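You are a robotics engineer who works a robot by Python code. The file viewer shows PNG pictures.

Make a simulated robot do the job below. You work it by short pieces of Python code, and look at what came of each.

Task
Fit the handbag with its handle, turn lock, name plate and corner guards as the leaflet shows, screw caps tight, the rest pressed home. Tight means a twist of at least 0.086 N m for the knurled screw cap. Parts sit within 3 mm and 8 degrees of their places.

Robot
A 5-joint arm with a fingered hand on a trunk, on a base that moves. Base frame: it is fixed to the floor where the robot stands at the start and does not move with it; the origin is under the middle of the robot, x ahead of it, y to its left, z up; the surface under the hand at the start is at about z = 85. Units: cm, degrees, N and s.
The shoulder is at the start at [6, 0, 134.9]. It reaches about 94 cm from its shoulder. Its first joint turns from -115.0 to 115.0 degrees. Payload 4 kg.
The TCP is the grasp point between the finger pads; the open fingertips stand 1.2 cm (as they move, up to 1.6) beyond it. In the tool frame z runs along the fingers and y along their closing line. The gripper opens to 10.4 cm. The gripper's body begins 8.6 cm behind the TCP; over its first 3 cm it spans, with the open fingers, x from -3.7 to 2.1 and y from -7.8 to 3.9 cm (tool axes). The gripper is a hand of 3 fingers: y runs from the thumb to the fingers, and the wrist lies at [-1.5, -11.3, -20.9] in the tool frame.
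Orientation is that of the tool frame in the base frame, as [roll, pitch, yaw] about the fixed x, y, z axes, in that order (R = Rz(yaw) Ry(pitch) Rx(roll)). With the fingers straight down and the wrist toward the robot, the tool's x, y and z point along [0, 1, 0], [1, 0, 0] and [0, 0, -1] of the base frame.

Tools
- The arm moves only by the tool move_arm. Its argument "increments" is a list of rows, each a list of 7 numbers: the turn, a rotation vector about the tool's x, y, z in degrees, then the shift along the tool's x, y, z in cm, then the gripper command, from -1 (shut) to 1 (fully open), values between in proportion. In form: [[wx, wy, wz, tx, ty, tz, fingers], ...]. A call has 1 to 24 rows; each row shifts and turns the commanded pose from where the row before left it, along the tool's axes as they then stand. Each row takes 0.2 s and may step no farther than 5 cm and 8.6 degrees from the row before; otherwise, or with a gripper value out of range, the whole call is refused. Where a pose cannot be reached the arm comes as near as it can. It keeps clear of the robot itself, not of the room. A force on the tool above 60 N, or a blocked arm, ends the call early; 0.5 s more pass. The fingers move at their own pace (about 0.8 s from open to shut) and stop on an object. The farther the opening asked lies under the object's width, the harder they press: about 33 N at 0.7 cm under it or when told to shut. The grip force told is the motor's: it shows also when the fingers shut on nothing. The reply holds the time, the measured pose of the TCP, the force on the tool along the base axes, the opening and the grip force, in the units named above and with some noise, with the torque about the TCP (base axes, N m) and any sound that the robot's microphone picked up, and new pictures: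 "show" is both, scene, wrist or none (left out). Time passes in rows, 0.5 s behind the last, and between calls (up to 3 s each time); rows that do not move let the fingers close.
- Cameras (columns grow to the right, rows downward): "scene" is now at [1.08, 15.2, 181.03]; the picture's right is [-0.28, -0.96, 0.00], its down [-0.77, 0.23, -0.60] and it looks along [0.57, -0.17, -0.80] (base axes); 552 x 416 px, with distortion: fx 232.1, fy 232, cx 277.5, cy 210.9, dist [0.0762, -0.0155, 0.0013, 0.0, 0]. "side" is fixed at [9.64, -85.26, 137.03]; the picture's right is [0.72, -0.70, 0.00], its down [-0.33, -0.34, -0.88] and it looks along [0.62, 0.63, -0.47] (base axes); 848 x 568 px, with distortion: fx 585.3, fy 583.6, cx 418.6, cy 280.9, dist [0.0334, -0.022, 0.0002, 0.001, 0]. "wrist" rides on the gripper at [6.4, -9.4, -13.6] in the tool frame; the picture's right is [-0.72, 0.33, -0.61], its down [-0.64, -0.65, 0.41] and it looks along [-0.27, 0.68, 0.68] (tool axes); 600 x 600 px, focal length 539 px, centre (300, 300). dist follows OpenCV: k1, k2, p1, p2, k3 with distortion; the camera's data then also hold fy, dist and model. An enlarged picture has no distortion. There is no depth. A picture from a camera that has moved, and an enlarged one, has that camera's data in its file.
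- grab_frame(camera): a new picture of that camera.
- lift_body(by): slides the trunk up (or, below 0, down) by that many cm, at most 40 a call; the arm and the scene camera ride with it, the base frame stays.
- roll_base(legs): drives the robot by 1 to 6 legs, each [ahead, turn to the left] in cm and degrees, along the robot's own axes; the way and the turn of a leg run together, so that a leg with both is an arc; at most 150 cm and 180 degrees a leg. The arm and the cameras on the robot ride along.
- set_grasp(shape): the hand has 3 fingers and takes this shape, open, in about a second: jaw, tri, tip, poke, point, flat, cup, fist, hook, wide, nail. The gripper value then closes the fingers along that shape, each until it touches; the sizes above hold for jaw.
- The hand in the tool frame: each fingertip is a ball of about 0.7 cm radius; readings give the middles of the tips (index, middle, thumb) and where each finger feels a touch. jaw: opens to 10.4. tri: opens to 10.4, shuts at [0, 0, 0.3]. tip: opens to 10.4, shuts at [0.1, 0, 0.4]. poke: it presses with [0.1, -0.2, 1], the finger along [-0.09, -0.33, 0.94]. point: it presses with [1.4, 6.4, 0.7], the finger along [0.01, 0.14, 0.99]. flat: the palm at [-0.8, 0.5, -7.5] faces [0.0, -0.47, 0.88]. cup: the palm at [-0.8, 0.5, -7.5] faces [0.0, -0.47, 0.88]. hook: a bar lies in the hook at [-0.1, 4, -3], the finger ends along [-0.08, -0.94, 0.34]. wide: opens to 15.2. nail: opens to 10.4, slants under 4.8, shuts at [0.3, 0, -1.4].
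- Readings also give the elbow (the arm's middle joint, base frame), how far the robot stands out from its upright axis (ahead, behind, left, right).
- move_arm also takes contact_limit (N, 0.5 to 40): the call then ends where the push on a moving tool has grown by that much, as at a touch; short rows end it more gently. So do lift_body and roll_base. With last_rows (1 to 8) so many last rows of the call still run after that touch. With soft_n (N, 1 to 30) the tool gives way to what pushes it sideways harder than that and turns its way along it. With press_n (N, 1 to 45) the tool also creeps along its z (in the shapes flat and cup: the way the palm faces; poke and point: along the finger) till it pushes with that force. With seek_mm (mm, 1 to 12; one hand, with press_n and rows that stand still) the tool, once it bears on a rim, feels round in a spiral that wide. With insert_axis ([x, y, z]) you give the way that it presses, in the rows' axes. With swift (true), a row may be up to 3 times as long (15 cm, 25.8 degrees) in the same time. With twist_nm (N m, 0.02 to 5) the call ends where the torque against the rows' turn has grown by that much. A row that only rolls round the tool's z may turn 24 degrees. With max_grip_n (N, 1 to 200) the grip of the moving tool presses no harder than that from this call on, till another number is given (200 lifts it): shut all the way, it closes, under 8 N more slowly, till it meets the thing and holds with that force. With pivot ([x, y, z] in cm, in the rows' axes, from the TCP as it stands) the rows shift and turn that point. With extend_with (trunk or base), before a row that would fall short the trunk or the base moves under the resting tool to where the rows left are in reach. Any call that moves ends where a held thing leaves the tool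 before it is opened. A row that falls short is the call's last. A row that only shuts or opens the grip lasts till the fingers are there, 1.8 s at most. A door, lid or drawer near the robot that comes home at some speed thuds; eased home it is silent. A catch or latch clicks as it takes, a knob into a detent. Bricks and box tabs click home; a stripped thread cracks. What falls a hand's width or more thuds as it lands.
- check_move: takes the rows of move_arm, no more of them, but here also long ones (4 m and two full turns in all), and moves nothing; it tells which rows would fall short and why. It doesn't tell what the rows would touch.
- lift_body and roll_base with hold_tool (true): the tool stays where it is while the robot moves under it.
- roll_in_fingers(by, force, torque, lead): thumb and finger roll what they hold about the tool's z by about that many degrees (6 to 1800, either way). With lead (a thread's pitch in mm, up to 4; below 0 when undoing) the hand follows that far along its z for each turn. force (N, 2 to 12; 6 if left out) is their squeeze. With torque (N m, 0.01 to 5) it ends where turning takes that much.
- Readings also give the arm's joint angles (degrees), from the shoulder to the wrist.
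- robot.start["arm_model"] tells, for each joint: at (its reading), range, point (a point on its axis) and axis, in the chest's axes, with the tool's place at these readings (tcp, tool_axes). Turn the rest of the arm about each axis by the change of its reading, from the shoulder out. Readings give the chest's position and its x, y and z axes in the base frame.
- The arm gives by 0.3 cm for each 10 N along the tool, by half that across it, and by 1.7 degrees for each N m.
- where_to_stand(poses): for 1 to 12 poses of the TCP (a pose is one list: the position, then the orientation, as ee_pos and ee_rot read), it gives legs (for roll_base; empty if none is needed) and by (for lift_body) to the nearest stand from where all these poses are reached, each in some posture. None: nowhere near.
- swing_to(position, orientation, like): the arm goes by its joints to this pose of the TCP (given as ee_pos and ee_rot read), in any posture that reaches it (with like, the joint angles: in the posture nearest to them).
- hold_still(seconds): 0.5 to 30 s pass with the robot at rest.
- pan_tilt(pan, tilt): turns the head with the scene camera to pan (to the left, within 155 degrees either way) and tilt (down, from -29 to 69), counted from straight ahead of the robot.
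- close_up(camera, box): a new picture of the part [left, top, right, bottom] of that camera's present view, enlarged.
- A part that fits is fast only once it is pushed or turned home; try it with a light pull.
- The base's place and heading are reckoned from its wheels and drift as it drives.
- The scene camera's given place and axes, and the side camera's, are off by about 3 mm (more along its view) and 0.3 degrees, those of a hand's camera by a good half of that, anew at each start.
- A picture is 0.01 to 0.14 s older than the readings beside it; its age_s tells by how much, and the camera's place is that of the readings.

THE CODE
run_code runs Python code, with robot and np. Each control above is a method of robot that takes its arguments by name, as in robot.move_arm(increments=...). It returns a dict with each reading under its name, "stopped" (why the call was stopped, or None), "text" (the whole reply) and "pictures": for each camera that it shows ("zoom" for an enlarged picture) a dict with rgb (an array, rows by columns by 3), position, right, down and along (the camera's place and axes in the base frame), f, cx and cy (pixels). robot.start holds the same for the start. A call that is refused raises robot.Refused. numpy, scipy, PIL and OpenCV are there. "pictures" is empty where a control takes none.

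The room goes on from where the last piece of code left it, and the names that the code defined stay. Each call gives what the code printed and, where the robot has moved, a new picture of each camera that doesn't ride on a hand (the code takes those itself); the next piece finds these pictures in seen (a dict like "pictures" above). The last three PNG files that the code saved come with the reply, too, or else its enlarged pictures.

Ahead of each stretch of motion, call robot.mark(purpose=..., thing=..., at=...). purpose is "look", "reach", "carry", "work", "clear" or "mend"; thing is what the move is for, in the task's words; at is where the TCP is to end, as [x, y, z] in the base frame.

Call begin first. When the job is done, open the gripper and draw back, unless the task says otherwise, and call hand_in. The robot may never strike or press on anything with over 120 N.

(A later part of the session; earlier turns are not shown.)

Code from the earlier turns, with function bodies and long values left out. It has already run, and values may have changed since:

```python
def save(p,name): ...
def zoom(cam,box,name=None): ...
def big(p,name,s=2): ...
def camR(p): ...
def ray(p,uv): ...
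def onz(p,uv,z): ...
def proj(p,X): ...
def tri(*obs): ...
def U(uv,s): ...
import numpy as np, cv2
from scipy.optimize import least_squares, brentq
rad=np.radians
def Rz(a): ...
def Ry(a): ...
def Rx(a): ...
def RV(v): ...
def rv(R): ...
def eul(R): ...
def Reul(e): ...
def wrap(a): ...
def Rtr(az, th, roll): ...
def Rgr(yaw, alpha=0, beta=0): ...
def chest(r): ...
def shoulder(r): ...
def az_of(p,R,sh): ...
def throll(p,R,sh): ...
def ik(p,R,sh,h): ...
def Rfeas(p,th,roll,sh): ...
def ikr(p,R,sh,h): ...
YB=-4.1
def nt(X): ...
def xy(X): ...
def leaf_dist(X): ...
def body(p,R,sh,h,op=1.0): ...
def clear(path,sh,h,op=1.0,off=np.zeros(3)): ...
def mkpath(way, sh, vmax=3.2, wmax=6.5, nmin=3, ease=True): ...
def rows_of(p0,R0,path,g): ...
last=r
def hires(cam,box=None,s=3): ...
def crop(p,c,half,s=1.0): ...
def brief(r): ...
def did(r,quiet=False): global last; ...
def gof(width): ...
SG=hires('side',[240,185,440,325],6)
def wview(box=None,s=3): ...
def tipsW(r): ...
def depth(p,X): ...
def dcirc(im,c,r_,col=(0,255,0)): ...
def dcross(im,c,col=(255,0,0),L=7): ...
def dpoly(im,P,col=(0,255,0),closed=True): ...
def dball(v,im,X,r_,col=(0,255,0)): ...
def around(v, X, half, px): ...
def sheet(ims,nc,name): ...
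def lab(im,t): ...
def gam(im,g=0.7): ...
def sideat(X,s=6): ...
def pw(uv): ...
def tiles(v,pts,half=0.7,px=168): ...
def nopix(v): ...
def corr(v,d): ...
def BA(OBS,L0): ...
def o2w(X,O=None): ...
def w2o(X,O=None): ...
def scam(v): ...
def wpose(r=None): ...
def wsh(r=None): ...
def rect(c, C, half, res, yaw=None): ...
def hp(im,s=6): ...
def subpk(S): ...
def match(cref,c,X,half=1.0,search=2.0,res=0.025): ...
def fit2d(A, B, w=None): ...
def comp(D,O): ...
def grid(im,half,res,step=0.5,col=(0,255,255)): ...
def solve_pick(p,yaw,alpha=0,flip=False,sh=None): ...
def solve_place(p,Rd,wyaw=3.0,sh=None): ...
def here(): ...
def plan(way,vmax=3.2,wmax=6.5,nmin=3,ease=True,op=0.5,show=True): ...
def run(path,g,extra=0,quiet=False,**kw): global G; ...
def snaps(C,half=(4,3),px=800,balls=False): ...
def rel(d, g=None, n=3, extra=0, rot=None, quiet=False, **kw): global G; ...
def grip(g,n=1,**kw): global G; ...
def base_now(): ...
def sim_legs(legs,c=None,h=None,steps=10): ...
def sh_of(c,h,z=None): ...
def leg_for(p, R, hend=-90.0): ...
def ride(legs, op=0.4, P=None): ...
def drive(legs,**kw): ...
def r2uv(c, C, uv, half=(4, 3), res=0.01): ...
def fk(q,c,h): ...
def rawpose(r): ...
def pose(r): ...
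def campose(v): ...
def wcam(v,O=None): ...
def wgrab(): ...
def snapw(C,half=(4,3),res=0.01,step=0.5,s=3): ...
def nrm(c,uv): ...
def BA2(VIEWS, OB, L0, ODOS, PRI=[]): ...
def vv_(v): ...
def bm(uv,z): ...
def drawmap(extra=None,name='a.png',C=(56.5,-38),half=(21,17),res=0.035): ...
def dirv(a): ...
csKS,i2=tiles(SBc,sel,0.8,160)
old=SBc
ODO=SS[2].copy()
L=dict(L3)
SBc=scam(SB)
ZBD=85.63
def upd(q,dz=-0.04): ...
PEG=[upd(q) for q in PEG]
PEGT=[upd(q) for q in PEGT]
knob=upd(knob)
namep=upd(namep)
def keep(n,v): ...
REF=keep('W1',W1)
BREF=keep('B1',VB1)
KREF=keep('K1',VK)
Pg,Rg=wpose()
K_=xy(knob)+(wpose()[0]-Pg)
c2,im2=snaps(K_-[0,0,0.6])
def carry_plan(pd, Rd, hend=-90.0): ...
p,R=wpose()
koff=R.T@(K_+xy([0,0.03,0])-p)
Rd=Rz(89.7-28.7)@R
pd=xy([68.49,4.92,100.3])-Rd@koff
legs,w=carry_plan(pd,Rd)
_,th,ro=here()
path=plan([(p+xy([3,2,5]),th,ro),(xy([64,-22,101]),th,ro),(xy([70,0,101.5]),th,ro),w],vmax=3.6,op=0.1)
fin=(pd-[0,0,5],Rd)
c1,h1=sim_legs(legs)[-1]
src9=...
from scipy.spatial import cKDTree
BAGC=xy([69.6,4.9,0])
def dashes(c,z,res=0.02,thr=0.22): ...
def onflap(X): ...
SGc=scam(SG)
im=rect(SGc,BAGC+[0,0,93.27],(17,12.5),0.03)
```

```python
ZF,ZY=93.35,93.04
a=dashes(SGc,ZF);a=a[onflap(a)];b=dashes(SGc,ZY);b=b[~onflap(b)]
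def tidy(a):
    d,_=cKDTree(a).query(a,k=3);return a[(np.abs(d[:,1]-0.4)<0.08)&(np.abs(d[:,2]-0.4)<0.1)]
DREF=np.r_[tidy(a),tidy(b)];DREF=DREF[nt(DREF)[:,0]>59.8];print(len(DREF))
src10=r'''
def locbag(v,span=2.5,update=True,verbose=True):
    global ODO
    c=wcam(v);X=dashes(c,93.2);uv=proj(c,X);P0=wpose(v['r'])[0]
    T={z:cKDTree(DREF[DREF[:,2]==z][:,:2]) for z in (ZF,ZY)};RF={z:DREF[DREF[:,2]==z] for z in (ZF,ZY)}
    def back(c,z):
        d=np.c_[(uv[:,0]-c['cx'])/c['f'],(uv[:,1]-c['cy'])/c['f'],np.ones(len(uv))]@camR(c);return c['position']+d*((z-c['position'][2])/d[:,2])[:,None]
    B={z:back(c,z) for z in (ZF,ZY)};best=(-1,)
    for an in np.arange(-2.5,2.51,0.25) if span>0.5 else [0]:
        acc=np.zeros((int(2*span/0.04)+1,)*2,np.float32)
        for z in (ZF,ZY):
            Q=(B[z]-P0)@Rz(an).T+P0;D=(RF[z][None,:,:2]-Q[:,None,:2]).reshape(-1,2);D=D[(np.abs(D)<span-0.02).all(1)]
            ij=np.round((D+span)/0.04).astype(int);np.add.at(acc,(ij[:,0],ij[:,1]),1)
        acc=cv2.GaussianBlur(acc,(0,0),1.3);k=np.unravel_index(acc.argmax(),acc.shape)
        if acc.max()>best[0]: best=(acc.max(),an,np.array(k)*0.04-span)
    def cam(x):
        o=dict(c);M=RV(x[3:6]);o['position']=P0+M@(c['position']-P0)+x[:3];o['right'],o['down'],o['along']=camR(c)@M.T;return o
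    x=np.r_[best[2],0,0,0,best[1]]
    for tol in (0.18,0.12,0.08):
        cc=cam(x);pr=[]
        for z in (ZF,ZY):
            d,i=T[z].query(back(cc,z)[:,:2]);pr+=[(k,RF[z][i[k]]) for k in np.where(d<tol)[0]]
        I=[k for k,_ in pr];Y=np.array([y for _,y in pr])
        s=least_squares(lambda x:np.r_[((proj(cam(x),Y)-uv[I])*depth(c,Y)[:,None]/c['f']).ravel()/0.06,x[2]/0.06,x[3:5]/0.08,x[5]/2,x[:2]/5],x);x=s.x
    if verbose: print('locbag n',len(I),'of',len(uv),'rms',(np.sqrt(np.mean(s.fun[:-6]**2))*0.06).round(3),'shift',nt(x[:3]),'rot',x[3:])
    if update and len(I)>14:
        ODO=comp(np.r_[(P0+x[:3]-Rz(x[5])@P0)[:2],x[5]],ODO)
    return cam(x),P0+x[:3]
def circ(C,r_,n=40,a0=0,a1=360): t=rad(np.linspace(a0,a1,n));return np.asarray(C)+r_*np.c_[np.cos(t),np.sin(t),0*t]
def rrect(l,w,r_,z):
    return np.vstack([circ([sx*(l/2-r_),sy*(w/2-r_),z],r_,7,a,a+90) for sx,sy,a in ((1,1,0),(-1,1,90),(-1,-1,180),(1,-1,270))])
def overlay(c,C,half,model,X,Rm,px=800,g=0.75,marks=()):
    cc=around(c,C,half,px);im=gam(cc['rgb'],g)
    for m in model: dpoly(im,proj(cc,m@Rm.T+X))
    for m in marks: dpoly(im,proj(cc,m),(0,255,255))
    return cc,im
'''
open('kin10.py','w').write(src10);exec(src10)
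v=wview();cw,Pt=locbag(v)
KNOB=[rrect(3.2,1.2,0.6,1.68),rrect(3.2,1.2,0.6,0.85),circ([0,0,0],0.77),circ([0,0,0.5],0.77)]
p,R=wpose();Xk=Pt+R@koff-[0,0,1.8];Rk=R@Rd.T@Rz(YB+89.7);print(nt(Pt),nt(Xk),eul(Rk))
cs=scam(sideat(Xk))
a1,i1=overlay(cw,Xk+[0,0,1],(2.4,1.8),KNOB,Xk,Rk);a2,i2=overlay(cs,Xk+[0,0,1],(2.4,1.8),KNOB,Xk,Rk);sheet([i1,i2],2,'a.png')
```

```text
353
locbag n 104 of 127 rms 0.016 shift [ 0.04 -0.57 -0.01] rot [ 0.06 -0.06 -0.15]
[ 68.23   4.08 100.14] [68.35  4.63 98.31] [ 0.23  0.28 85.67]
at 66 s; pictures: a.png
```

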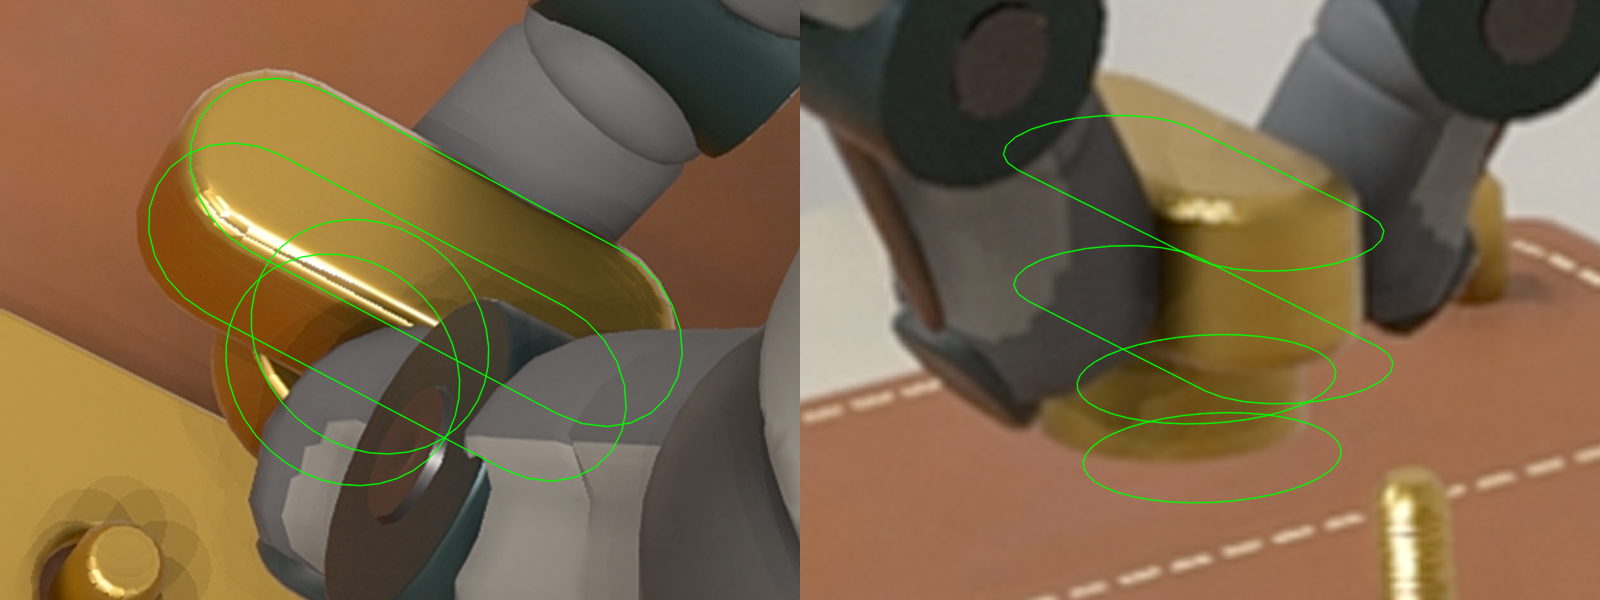

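```python
def shift3(X,*obs):
    Y,e=tri(*[(c,proj(c,X)+np.array(d)) for c,d in obs]);print('shift',nt(Y-X),'res',np.round(e,3));return Y
Xk=shift3(Xk,(a1,(-13,-2)),(a2,(-41,-41)))
post=L['post'];d=post+[0,0,0.35]-Xk;print(nt(d))
kin=R.T@(Xk-Pt);Rin=R.T@Rk
p,th,ro=here()
R2,th2,ro2,e=solve_place(p+d,Rz(YB+89.7-eul(Rk)[2])@R,wyaw=1.0);print(e)
tgt=p+d+(R-R2)@kin
path=plan([(tgt+[0,0,1.3],th2,ro2),(tgt,th2,ro2)],vmax=1.1,nmin=6,op=0.1)
run(path,-1,extra=1)
def heldviews(model,half=(2.4,1.8),dz=1.0,marks=(),span=0.45,loc=locbag):
    global a1,a2,Xk,Rk,Pt,cw,cs
    v=wview();cw,Pt=loc(v,span);R=wpose()[1];Xk=Pt+R@kin;Rk=R@Rin;print('part at',nt(Xk),eul(Rk)-[0,0,YB])
    cs=scam(sideat(Xk))
    a1,i1=overlay(cw,Xk+[0,0,dz],half,model,Xk,Rk,marks=marks);a2,i2=overlay(cs,Xk+[0,0,dz],half,model,Xk,Rk,marks=marks);sheet([i1,i2],2,'a.png')
heldviews(KNOB,dz=0.6,marks=[circ(post,0.25),circ(post-[0,0,0.6],0.35)])
```

```text
shift [-0.19  0.12  0.27] res [0. 0.]
[ 0.33  0.17 -4.01]
[0.07 0.01 0.05]
rows 6 clear {'fore': 3.5, 'upper': 26.4, 'hand': 4.7, 'cam': 7.1, 'tip': 20.6, 'fing': 15.7} qmin [-107.   59.   69.    8.   24.   61.] qmax [-106.5   63.6   72.     9.9   24.2   61.3]
t 67.1 pos [68.79, 1.83, 96.25] rot [-179.7, -15.0, 85.0] F [0.2, -1.1, 0.1] M [-0.01, 0.01, 0.0] w 0.91 gf 13.7 stop None
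  q [-106.6, 63.9, 0.0, 69.1, 0.0, 7.7, 24.3] base [-1.46, -12.71, -92.4] chest [-1.49, -12.84, 125.88] -92.38 tips [[0.1, 0.97, 0.43], [-0.85, -0.21, -5.75], [0.19, -1.17, 0.29]] {'touch': [[0.07, 0.71, 0.39], None, [0.07, -0.64, 0.24]], "joints allow a turn about the tool's z of": [0.0, 0.0]}
  nt [68.63  4.38 96.2 ] err [0.07 0.14 0.06] rot err [ 0.01 -0.01  0.05]
locbag n 100 of 131 rms 0.015 shift [-0.08  0.07 -0.01] rot [ 0.02 -0.06  0.06]
part at [68.49  5.14 94.63] [ 0.24  0.21 89.87]
at 67 s; pictures: scene, side, a.png
```

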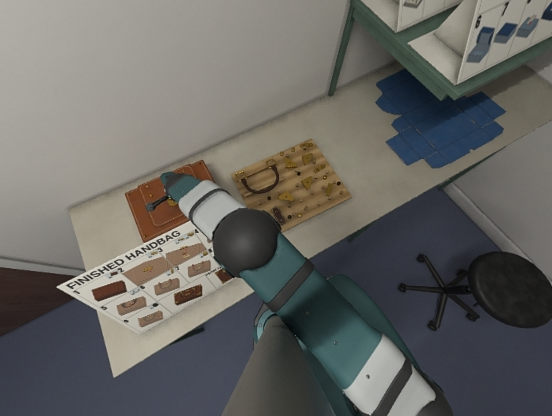

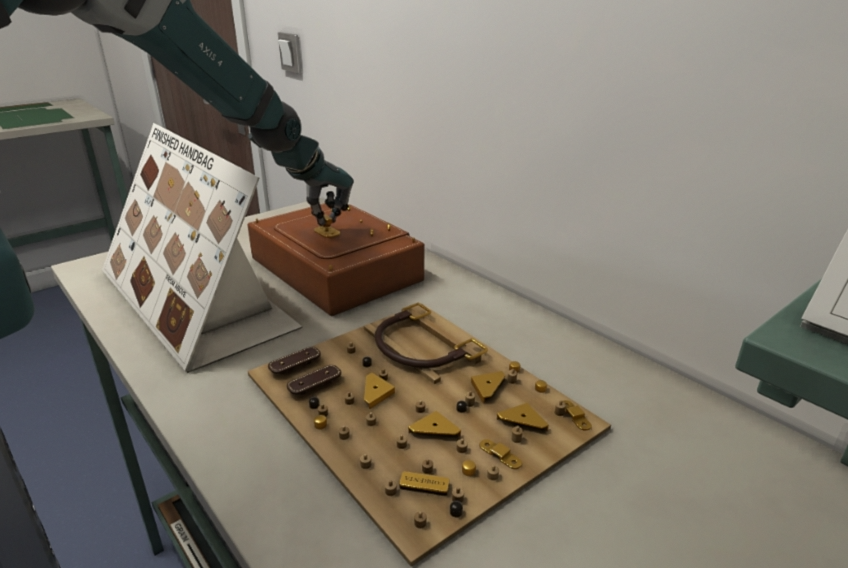

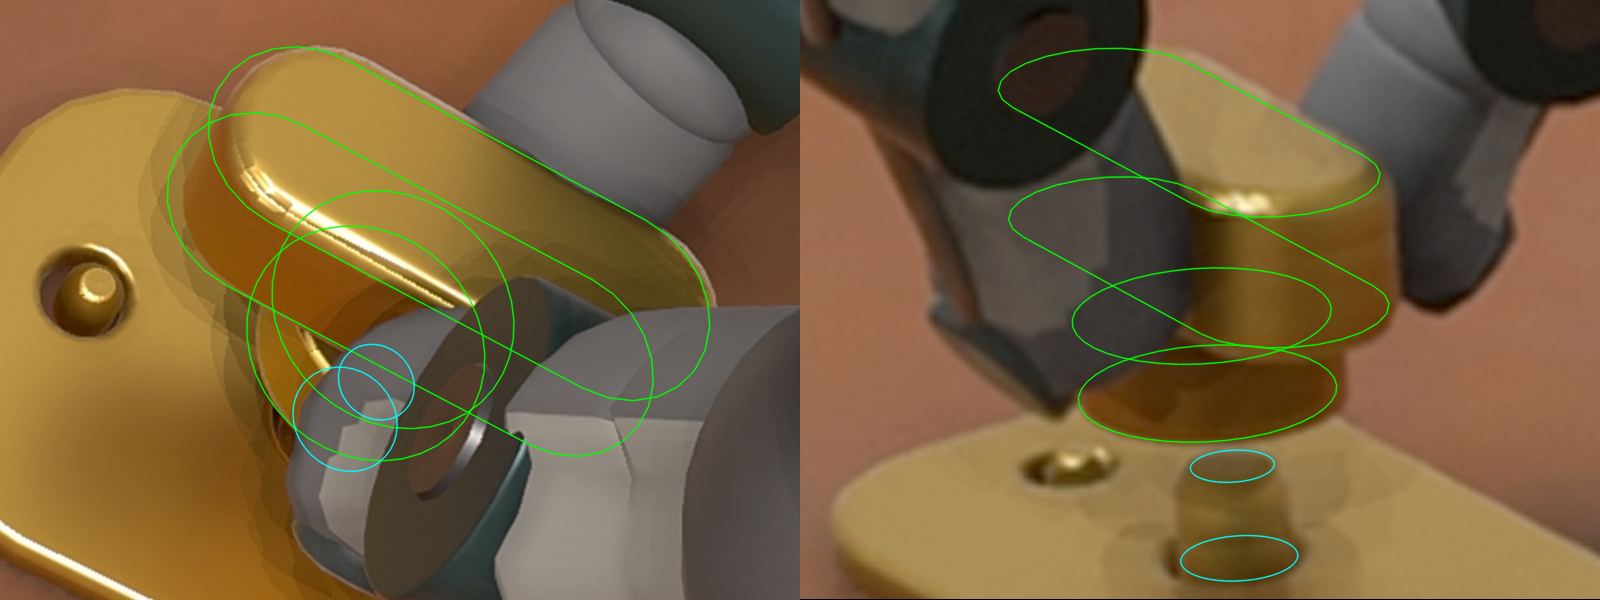

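```python
Xk2=shift3(Xk,(a1,(11,0)),(a2,(8,-3)));kin=wpose()[1].T@(Xk2-Pt)
d=nt(post-Xk2);print(d)
rel([d[0],d[1],-0.15],n=2,quiet=True)
robot.mark(purpose='work',thing='turn lock knob',at=(wpose()[0]-[0,0,0.9]).round(1).tolist())
rel([0,0,-1.0],n=10,contact_limit=4)
heldviews(KNOB,dz=0.6,marks=[circ(post,0.25),circ(post-[0,0,0.6],0.35)])
```

```text
shift [ 0.02 -0.06  0.03] res [0. 0.]
[-0.01 -0.16 -0.44]
  nt [68.52  4.23 95.93] stop None
t 70.4 pos [68.66, 1.67, 95.22] rot [-179.8, -14.9, 84.9] F [-0.6, 1.1, 1.3] M [0.02, 0.03, -0.04] w 0.85 gf 13.8 stop stopped in row 10: the force on the tool changed by as much as was asked; the commanded pose now lies on the row's line, as far along as the tool got
  q [-106.4, 64.8, 0.0, 69.1, 0.0, 6.8, 24.2] base [-1.46, -12.7, -92.4] chest [-1.51, -12.83, 125.87] -92.38 tips [[0.1, 0.97, 0.43], [-0.75, -0.31, -5.71], [-0.03, -1.22, 0.29]] {'touch': [[0.14, 0.7, 0.38], None, [-0.04, -0.57, 0.33]], "joints allow a turn about the tool's z of": [0.0, 0.0], 'stopped in row 10': "the force on the tool changed by as much as was asked; the commanded pose now lies on the row's line, as far along as the tool got"}
  nt [68.45  4.24 95.21] stop stopped in row 10: the force on the tool changed by as much as was ask
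locbag n 95 of 123 rms 0.015 shift [ 0.08 -0.01  0.08] rot [ 0.04 -0.09  0.03]
part at [68.48  4.85 93.76] [ 0.2   0.28 89.78]
at 70 s; pictures: scene, side, a.png
```

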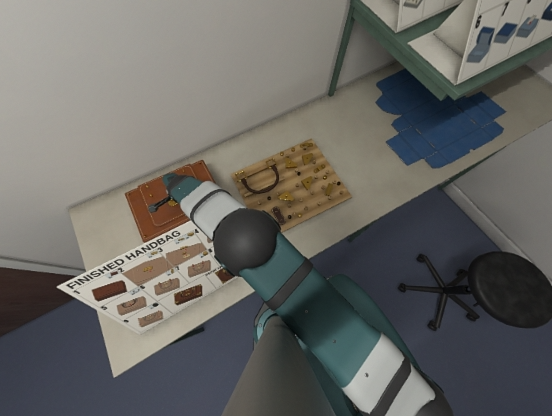

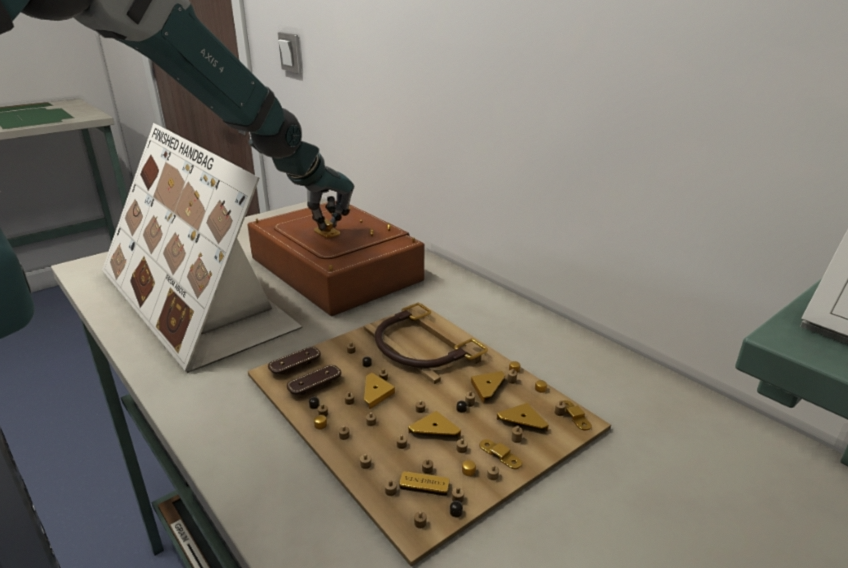

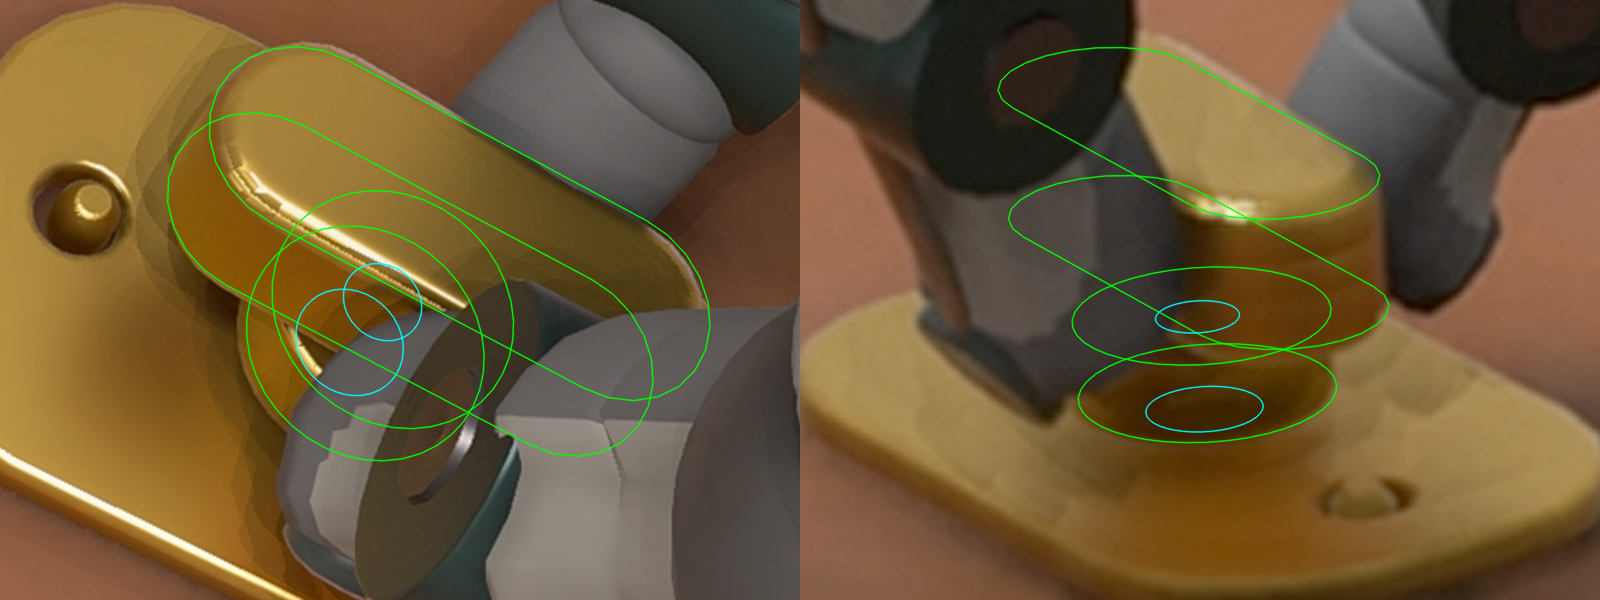

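```python
grip(-1,1,max_grip_n=24)
r=rel([0,0,-0.8],n=8,contact_limit=16)
print(r['text'])
heldviews(KNOB,dz=0.6,marks=[circ(post,0.25),circ(post-[0,0,0.6],0.35)])
```

```text
t 71.0 pos [68.66, 1.64, 95.23] rot [-179.8, -14.9, 84.9] F [0.9, 2.5, 1.3] M [0.02, -0.02, -0.03] w 0.75 gf 23.7 stop None
  q [-106.4, 64.7, 0.0, 69.2, 0.0, 6.8, 24.2] base [-1.46, -12.71, -92.4] chest [-1.49, -12.82, 125.88] -92.38 tips [[0.1, 0.97, 0.43], [-0.77, -0.37, -5.89], [0.06, -1.07, 0.28]] {'mean force': [0.41, 1.42, 1.28], 'touch': [[0.12, 0.71, 0.41], None, [-0.01, -0.64, 0.32]], "joints allow a turn about the tool's z of": [0.0, 0.0]}
t 72.9 pos [68.73, 1.69, 95.1] rot [180.0, -15.2, 84.9] F [-0.7, 1.8, 12.3] M [0.04, -0.04, 0.04] w 0.78 gf 23.6 stop None
  q [-106.4, 65.3, 0.0, 68.7, 0.0, 6.3, 24.2] base [-1.46, -12.7, -92.4] chest [-1.65, -12.91, 126.11] -92.37 tips [[0.1, 0.97, 0.43], [-0.77, -0.37, -5.89], [0.06, -1.07, 0.28]] {'touch': [[0.15, 0.67, 0.33], None, [0.04, -0.71, 0.31]], "joints allow a turn about the tool's z of": [0.0, 0.0], 'heard': 'snap'}
  nt [68.58  4.23 95.15] stop None
time_s: 72.9
ee_pos: [68.73, 1.69, 95.1]
ee_rot: [180.0, -15.2, 84.9]
force: [-0.7, 1.8, 12.3]
moment: [0.04, -0.04, 0.04]
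gripper_width: 0.78
grasp_force: 23.6
shape: tip
fingertips: [[0.1, 0.97, 0.43], [-0.77, -0.37, -5.89], [0.06, -1.07, 0.28]]
touch: [[0.15, 0.67, 0.33], -, [0.04, -0.71, 0.31]]
joint angles: [-106.4, 65.3, 0.0, 68.7, 0.0, 6.3, 24.2]
elbow: [29.66, -10.96, 136.88]
joints allow a turn about the tool's z of: [0.0, 0.0]
trunk travel left (down, up): [-77.3, 21.7]
robot x, y, heading: [-1.46, -12.7, -92.4]
stands out: [28.6, 28.6, 73.8, 32.6]
chest position: [-1.65, -12.91, 126.11]
chest axes: [[-0.0414, -0.9991, 0.0], [0.9991, -0.0414, 0.001], [-0.001, 0.0, 1.0]]
head pan, tilt: [60.0, 68.8]
heard: snap
locbag n 96 of 124 rms 0.015 shift [-0.05  0.04  0.  ] rot [-0.01 -0.06  0.03]
part at [68.5   4.89 93.62] [-0.12  0.1  89.79]
at 73 s; pictures: scene, side, a.png
```

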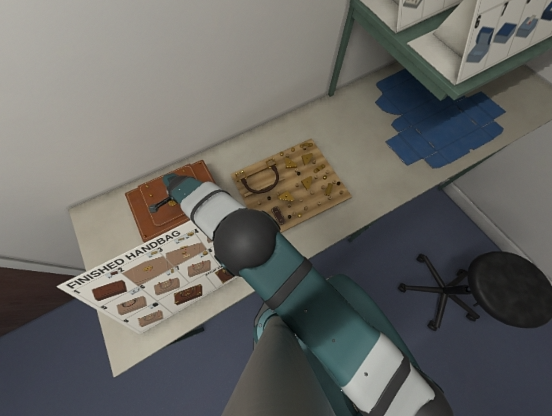

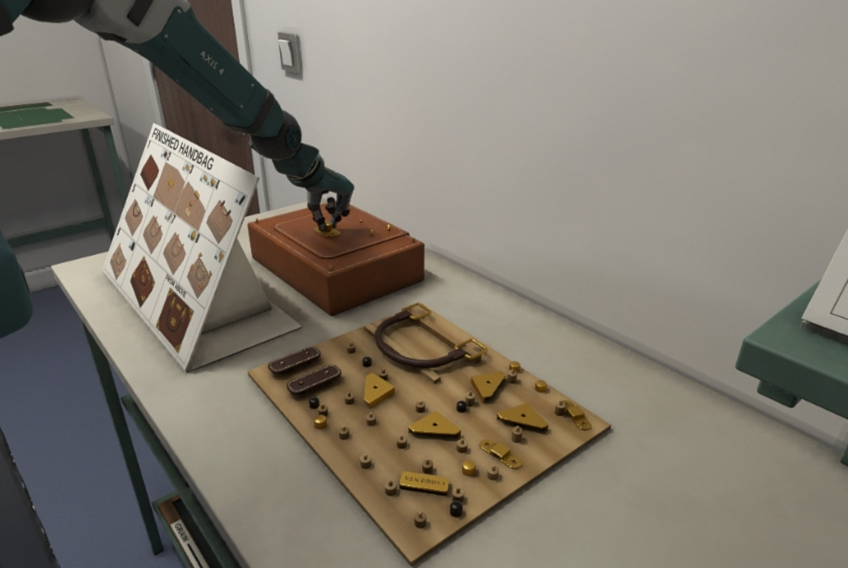

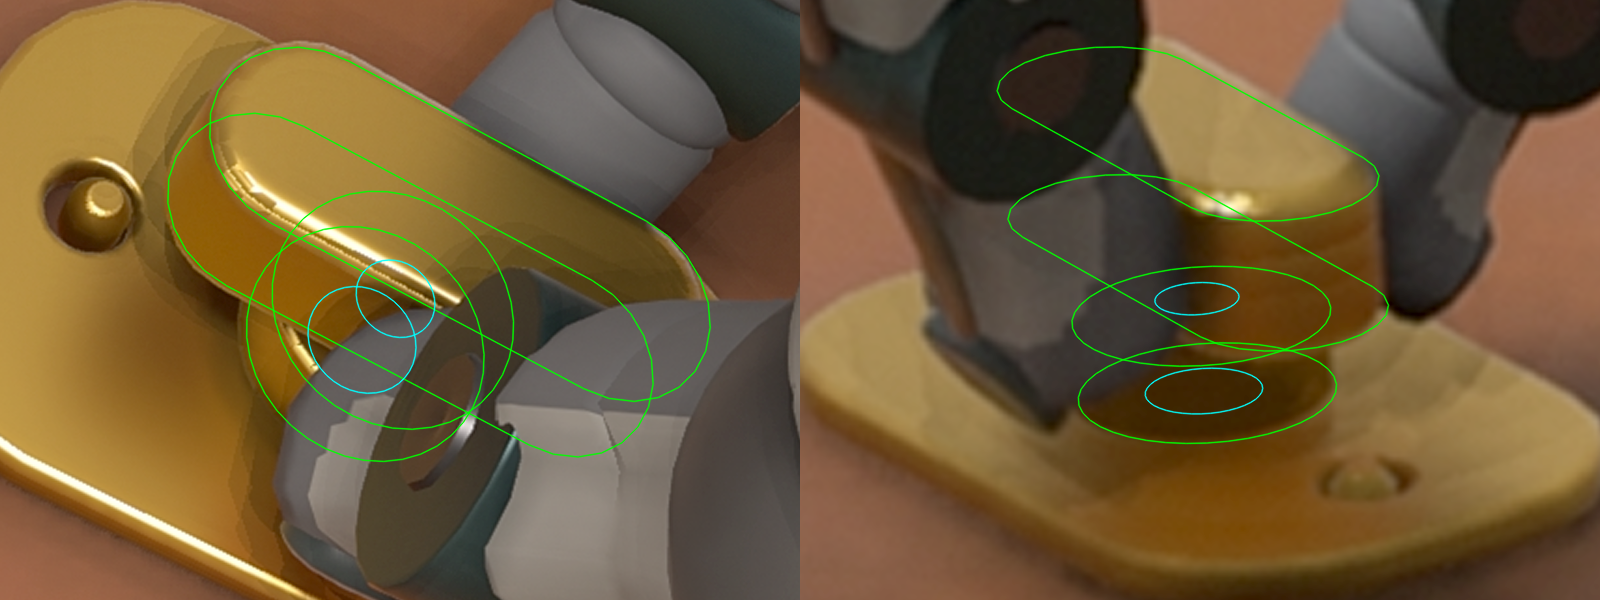

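```python
rel([0,0,0.88],n=4,extra=2)
heldviews(KNOB,dz=0.6,marks=[circ(post,0.25),circ(post-[0,0,0.6],0.35)])
```

```text
t 74.1 pos [68.68, 1.49, 95.15] rot [-179.6, -15.0, 84.8] F [1.7, 3.7, -2.0] M [0.0, -0.04, -0.02] w 0.73 gf 24.2 stop None
  q [-106.4, 64.8, 0.0, 69.1, 0.0, 6.8, 24.2] base [-1.46, -12.71, -92.4] chest [-1.42, -12.87, 125.91] -92.38 tips [[0.1, 0.97, 0.43], [-0.77, -0.37, -5.89], [0.06, -1.07, 0.28]] {'mean force': [1.38, 3.7, -1.33], 'touch': [[0.03, 0.66, 0.36], None, [0.05, -0.7, 0.33]], "joints allow a turn about the tool's z of": [0.0, 0.0]}
  nt [68.54  4.16 95.19] stop None
locbag n 96 of 124 rms 0.015 shift [ 0.03  0.06 -0.  ] rot [-0.   -0.06  0.03]
part at [68.52  4.84 93.66] [ 0.27  0.24 89.81]
at 74 s; pictures: scene, side, a.png
```

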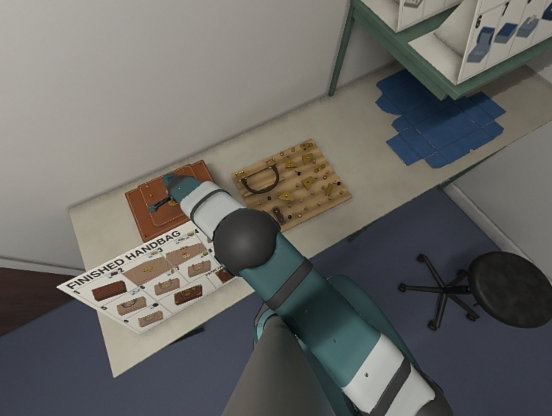

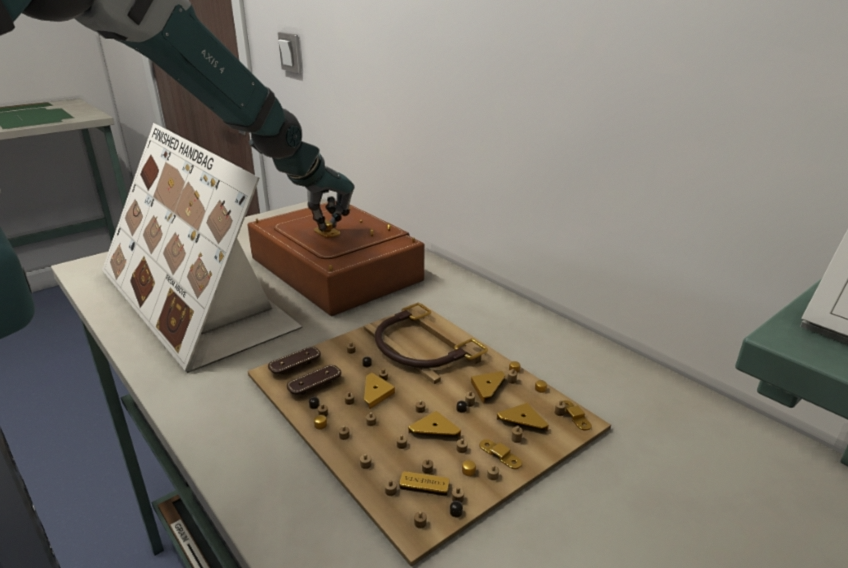

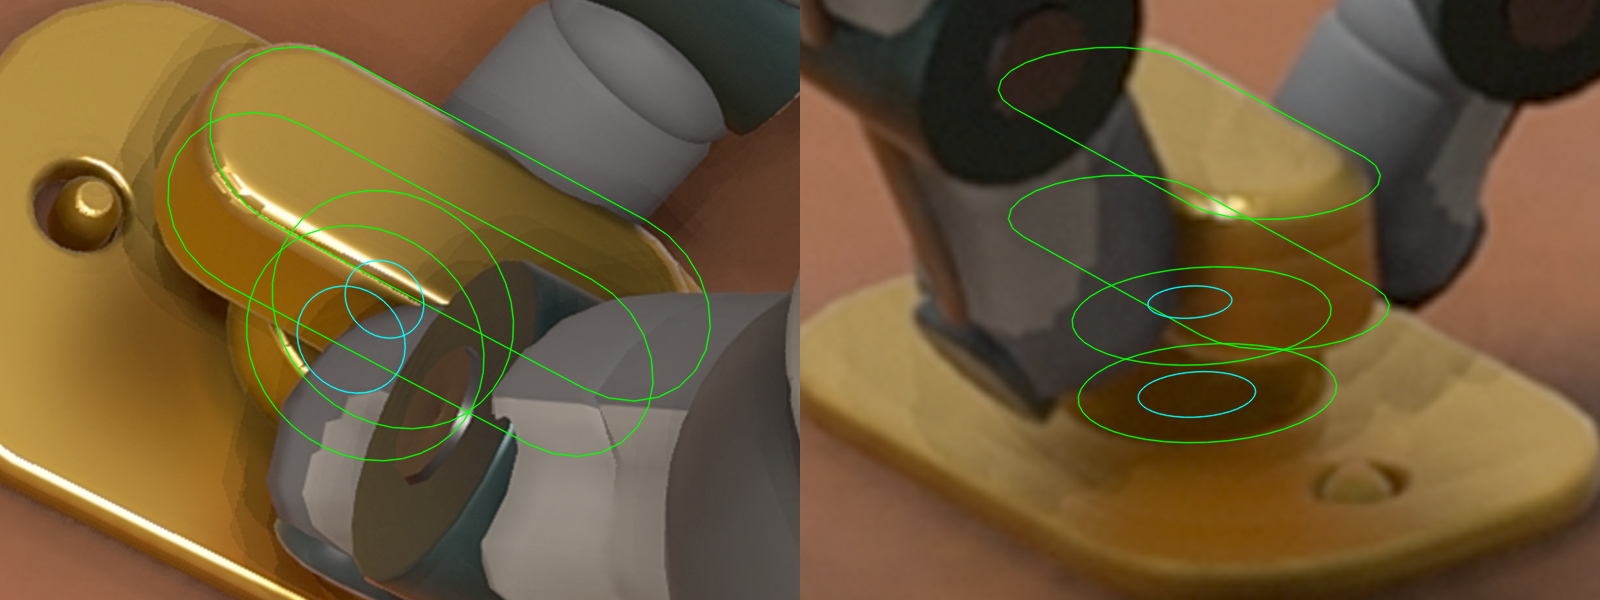

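```python
robot.mark(purpose='clear',thing='turn lock knob',at=[68.6,0.0,102])
rel([0.02,0.1,-0.08],g=[gof(1.0),gof(1.5),gof(2.0)],n=3,quiet=True)
p,th,ro=here()
run(plan([(p+[0,0,2.5],th,ro),(p+xy([-1,0,7]),th,ro)],vmax=2.5,nmin=4),gof(2.9))
Ck=L['post'].copy();Ck[2]=95.3
v=wview();cw,Pt=locbag(v,0.45)
sheet([grid(rect(cw,Ck,(4,3),0.01),(4,3),0.01),snaps(Ck-[0,0,1])[1]],2,'a.png')
sc=robot.grab_frame(camera='scene')['pictures']['scene']
zz=zoom('scene',[390,235,552,345]);big(zz,'b.png',1.5)
```

```text
nt [68.59  4.19 95.17] stop None
rows 4 clear {'fore': 3.7, 'upper': 26.6, 'hand': 4.8, 'cam': 7.1, 'tip': 17.0, 'fing': 13.2} qmin [-107.   55.   70.    8.   24.   60.] qmax [-106.4   63.2   74.9   10.8   24.2   61.2]
t 77.3 pos [67.72, 1.67, 102.15] rot [-179.7, -15.2, 85.1] F [0.5, -0.5, -0.1] M [-0.01, 0.01, 0.01] w 2.83 gf 0.1 stop None
  q [-106.7, 55.4, 0.0, 74.8, 0.0, 10.4, 24.4] base [-1.46, -12.71, -92.4] chest [-1.47, -12.91, 125.92] -92.38 tips [[0.04, 2.09, 0.42], [-0.85, -0.47, -4.64], [-0.02, -2.18, 0.23]] {"joints allow a turn about the tool's z of": [0.0, 0.0]}
  nt [ 67.59   4.33 102.21] err [-0.    0.14  0.03] rot err [ 0.19 -0.11 -0.02]
locbag n 108 of 141 rms 0.016 shift [-0.04 -0.02  0.02] rot [-0.   -0.07 -0.1 ]
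at 77 s; pictures: scene, side, a.png, b.png
```

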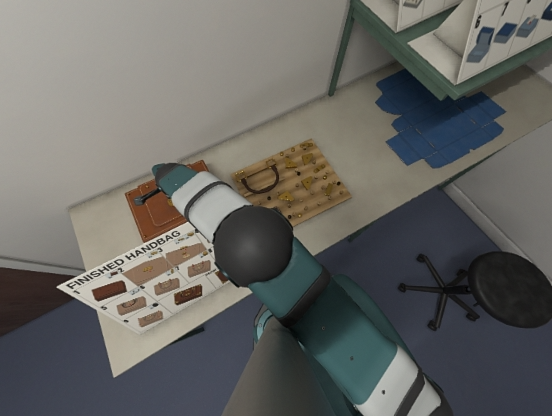

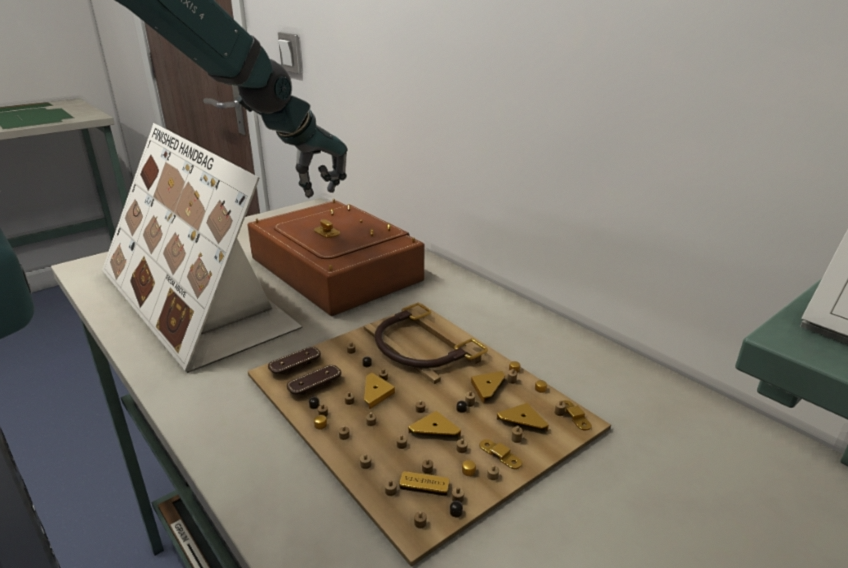

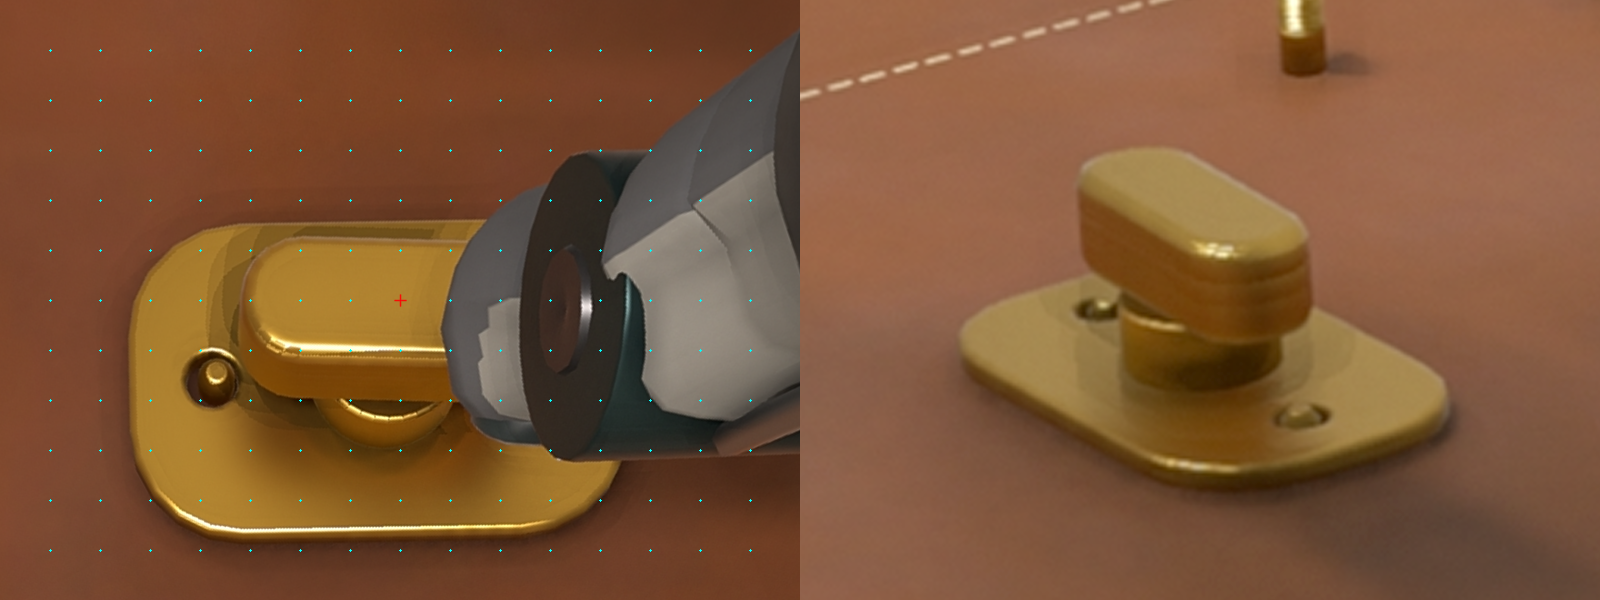

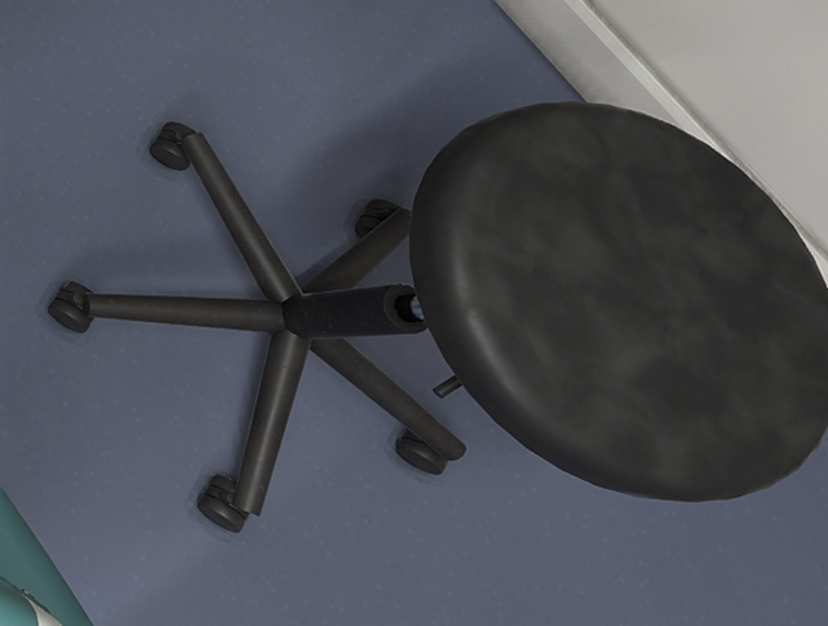

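```python
ST_=np.array([nt(o2w(onz(zz,U(u,1.5),3)))[:2] for u in [(172,146),(72,306),(223,503),(420,450),(378,218)]]);print(ST_,ST_.mean(0),np.linalg.norm(ST_-ST_.mean(0),axis=1))
print(nt(o2w(onz(sc,(112,377),85))),nt(o2w(onz(sc,(68,208),85))))
nyaw=-50.9
gn=namep+dirv(nyaw)*-1.38;gn[2]=ZBD+1.33;gn=xy(gn)
for tc,hh in ((-56,-85),(-58,-84),(-60,-82)):
    cb=np.array([-0.9,tc]);sh_=sh_of(cb,hh)
    R,th,ro,b=solve_pick(gn,YB+nyaw-90,sh=sh_);o=ikr(gn,R,sh_,hh+YB)
    print(tc,'th,ro,beta',round(th,1),round(ro,1),round(b,1),o['q'],o['D'].round(1),'az',(o['az']-YB).round(1),'stool',(np.linalg.norm(ST_-cb,axis=1).min()-3-29).round(1),(np.linalg.norm(ST_.mean(0)-cb)-27.5-29).round(1))
    Rd=Rz(140.6)@R;pd=xy([76.29,4.9-1.38,94.7])
    for he in (-90,-70,-55,-40):
        f=lambda t:throll(pd,Rd,sh_of([-0.9,t],he))[2];t=brentq(f,0,70);o=ikr(pd,Rd,sh_of([-0.9,t],he),he+YB);print('   place',he,round(t,1),o['q'],o['D'].round(1),{k:float(x) for k,x in clear([(pd,Rd)],sh_of([-0.9,t],he),he+YB,0.2).items()})
```

```text
[[  -3.24 -111.42]
 [ -11.98  -87.33]
 [ -37.73  -88.1 ]
 [ -45.07 -112.28]
 [ -23.   -127.7 ]] [ -24.2  -105.37] [21.82 21.79 21.93 21.99 22.36]
[28.5  42.01 85.  ] [90.21 41.47 85.  ]
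-56 th,ro,beta -40.5 152.0 17.8 [-102.06   76.19   59.51   84.82  151.98] 64.0 az 17.1 stool 1.2 -1.9
   place -90 41.6 [-67.66  92.13  12.25  35.17 -28.02] 72.0 {'fore': 0.6, 'upper': 15.2, 'hand': 11.9, 'cam': 15.6, 'tip': 29.6, 'fing': 25.0}
   place -70 40.4 [-47.66  92.41  12.25  34.9  -28.02] 69.8 {'fore': 0.5, 'upper': 13.3, 'hand': 11.9, 'cam': 15.6, 'tip': 29.6, 'fing': 25.0}
   place -55 39.1 [-32.66  80.68  35.58  23.29 -28.02] 68.4 {'fore': 3.6, 'upper': 16.1, 'hand': 11.9, 'cam': 15.6, 'tip': 29.6, 'fing': 25.0}
   place -40 37.6 [-17.66  76.5   44.08  18.98 -28.02] 67.1 {'fore': 4.5, 'upper': 17.3, 'hand': 11.9, 'cam': 15.6, 'tip': 29.6, 'fing': 25.0}
-58 th,ro,beta -39.7 155.2 15.5 [-103.56   76.35   58.77   84.6   155.24] 64.1 az 19.6 stool -0.6 -3.7
   place -90 37.5 [-70.16  92.13  12.25  35.97 -24.76] 70.8 {'fore': 0.7, 'upper': 14.7, 'hand': 11.9, 'cam': 15.5, 'tip': 29.6, 'fing': 25.0}
   place -70 36.4 [-50.16  81.87  32.87  25.61 -24.76] 68.7 {'fore': 3.3, 'upper': 16.2, 'hand': 11.9, 'cam': 15.5, 'tip': 29.6, 'fing': 25.0}
   place -55 35.2 [-35.16  76.61  43.54  20.2  -24.76] 67.2 {'fore': 4.5, 'upper': 17.6, 'hand': 11.9, 'cam': 15.5, 'tip': 29.6, 'fing': 25.0}
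   place -40 33.7 [-20.16  73.35  50.23  16.77 -24.76] 66.0 {'fore': 5.3, 'upper': 18.6, 'hand': 11.9, 'cam': 15.5, 'tip': 29.6, 'fing': 25.0}
-60 th,ro,beta -39.0 158.4 13.4 [-104.03   76.63   57.87   84.56  158.43] 64.3 az 22.0 stool -2.5 -5.5
   place -90 33.6 [-72.63  92.15  12.25  36.63 -21.57] 69.8 {'fore': 0.7, 'upper': 14.3, 'hand': 12.0, 'cam': 15.3, 'tip': 29.6, 'fing': 25.0}
   place -70 32.6 [-52.63  77.96  40.54  22.52 -21.57] 67.7 {'fore': 4.2, 'upper': 17.6, 'hand': 12.0, 'cam': 15.3, 'tip': 29.6, 'fing': 25.0}
   place -55 31.4 [-37.63  73.84  48.98  18.2  -21.57] 66.3 {'fore': 5.2, 'upper': 18.8, 'hand': 12.0, 'cam': 15.3, 'tip': 29.6, 'fing': 25.0}
   place -40 30.0 [-22.63  71.04  54.77  15.21 -21.57] 65.1 {'fore': 5.8, 'upper': 19.6, 'hand': 12.0, 'cam': 15.3, 'tip': 29.6, 'fing': 25.0}
at 77 s; pictures: none, as the robot has not moved
```

```python
for n,i in dict(P1=1,P2=2,P10=10,P11=11,P12=12,pegA=0,pegB=5,pegZ=9).items(): PEG[i]=nt(L[n])
for n in (3,4,7,8):
    k='P%d'%n;PEG[n]=nt(onz(SBc,proj(old,onz(csKS[k],np.array(dict(P3=(400,395),P4=(553,395),P7=(718,393),P8=(878,395))[k])%160,87.3)),87.28))
PEG[6]=PEG[6]+[0.08,0.06,0];PEG[13]=PEG[13]+[0.08,0.06,0]
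for n,i in dict(T1=1,T2=2,T3=3).items(): PEGT[i]=nt(L[n])
PEGT[0]=np.array([69.06,-41.8,87.7])
src11=r'''
def ringmap(c,X,r_,span,res=0.03):
    h=span+r_+0.2;im=rect(c,X,h,res).astype(np.float32);g=cv2.GaussianBlur(np.log(im.sum(2)+30),(0,0),0.9)
    gx=cv2.Sobel(g,cv2.CV_32F,1,0)/8;gy=cv2.Sobel(g,cv2.CV_32F,0,1)/8;m=np.hypot(gx,gy)+1e-6;w=np.tanh(m/0.02)
    c2=w*(gx*gx-gy*gy)/m**2;s2=w*2*gx*gy/m**2
    n=int(round((r_+0.1)/res));yy,xx=np.mgrid[-n:n+1,-n:n+1];rr=np.hypot(xx,yy)+1e-6;k=np.exp(-((rr*res-r_)/0.03)**2/2);k/=k.sum()
    S=cv2.filter2D(c2,-1,(k*(xx*xx-yy*yy)/rr**2).astype(np.float32))+cv2.filter2D(s2,-1,(k*2*xx*yy/rr**2).astype(np.float32))
    q=int(span/res);m0=S.shape[0]//2;return S[m0-q:m0+q+1,m0-q:m0+q+1]
def pegrings(): return [(xy([q[0],q[1],ZSH+(q[2]-87.28 if i>13 or i==10 else 0)]),RSH) for i,q in enumerate(list(PEG[:13])+[PEG[13]]+list(PEGT)) if i!=13]+list(XRINGS)
def locboard(v,span=2.0,update=True,verbose=True,res=0.03):
    global ODO
    c=wcam(v);P0=wpose(v['r'])[0];H,W=c['rgb'].shape[:2]
    RR=[(X,r_) for X,r_ in pegrings() if depth(c,X)>5 and 0<proj(c,X)[0]<W and 0<proj(c,X)[1]<H]
    tot=0
    for X,r_ in RR: tot=tot+np.maximum(cv2.GaussianBlur(ringmap(c,X,r_,span),(0,0),1.5),0)**2
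    o,_=subpk(tot);o=(o-(tot.shape[0]-1)/2)*res;d0=xy([-o[1],-o[0],0]);A=[];B=[]
    for X,r_ in RR:
        S=ringmap(c,X+d0,r_,0.3);o,sc=subpk(S);o=(o-(S.shape[0]-1)/2)*res
        if sc>0.22 and np.abs(o).max()<0.27: A.append(X+d0+xy([-o[1],-o[0],0]));B.append(X)
    A=np.array(A);B=np.array(B)
    if len(A)<2:
        print('locboard failed',len(A),nt(d0));return c,P0
    uv=proj(c,A)
    def cam(x):
        o=dict(c);M=RV(x[3:6]);o['position']=P0+M@(c['position']-P0)+x[:3];o['right'],o['down'],o['along']=camR(c)@M.T;return o
    s=least_squares(lambda x:np.r_[((proj(cam(x),B)-uv)*depth(c,B)[:,None]/c['f']).ravel()/0.04,x[2]/0.06,x[3:5]/0.08,x[5]/0.5,x[:2]/5],np.r_[-d0,0,0,0],loss='soft_l1');x=s.x
    if verbose: print('locboard n',len(A),'of',len(RR),'rms',(np.sqrt(np.mean(s.fun[:-6]**2))*0.04).round(3),'shift',nt(x[:3]),'rot',x[3:])
    if update: ODO=comp(np.r_[(P0+x[:3]-Rz(x[5])@P0)[:2],x[5]],ODO)
    return cam(x),P0+x[:3]
def drive(legs,**kw):
    global ODO
    c0=o2w(chest(last)[0]);h0=chest(last)[1]
    r=did(robot.roll_base(legs=[[round(float(a),2),round(float(b),2)] for a,b in legs],**kw))
    c1=o2w(chest(last)[0]);an=0.014*wrap(chest(last)[1]-h0)
    ODO=comp(np.r_[(c1+0.025*(c1-c0)-Rz(an)@c1)[:2],an],ODO)
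    print('  base',*base_now(),'tcp',nt(wpose()[0]));return r
'''
open('kin11.py','w').write(src11);exec(src11)
XRINGS=[]
for RSH in (0.58,0.61,0.64):
  for ZSH in (86.7,86.78,86.86):
    out=[]
    for cam_,ids in ((KREF,(1,2,11,12)),(REF,(0,5)),(SBc,(1,2,3,4,7,8,9))):
        e=[]
        for i in ids:
            S=ringmap(cam_,xy([*PEG[i][:2],ZSH]),RSH,0.3);o,sc=subpk(S);o=(o-(S.shape[0]-1)/2)*0.03;e.append([-o[1],-o[0],sc])
        out.append(np.mean(e,0))
    print(RSH,ZSH,*out)
```

```text
0.58 86.7 [-0.02  0.04  0.65] [-0.01  0.01  0.81] [-0.03 -0.02  0.64]
0.58 86.78 [-0.05  0.09  0.66] [0.01 0.03 0.82] [-0.08 -0.08  0.64]
0.58 86.86 [-0.08  0.15  0.67] [0.03 0.06 0.83] [-0.13 -0.14  0.64]
0.61 86.7 [-0.02  0.02  0.74] [0.   0.01 0.89] [-0.03  0.    0.7 ]
0.61 86.78 [-0.04  0.08  0.74] [0.02 0.03 0.9 ] [-0.08 -0.06  0.7 ]
0.61 86.86 [-0.07  0.13  0.74] [0.05 0.06 0.89] [-0.13 -0.12  0.7 ]
0.64 86.7 [-0.01  0.    0.74] [0.02 0.02 0.83] [-0.01  0.01  0.67]
0.64 86.78 [-0.04  0.05  0.74] [0.04 0.04 0.83] [-0.06 -0.05  0.67]
0.64 86.86 [-0.06  0.11  0.73] [0.06 0.06 0.83] [-0.11 -0.11  0.67]
at 77 s; pictures: none, as the robot has not moved
```

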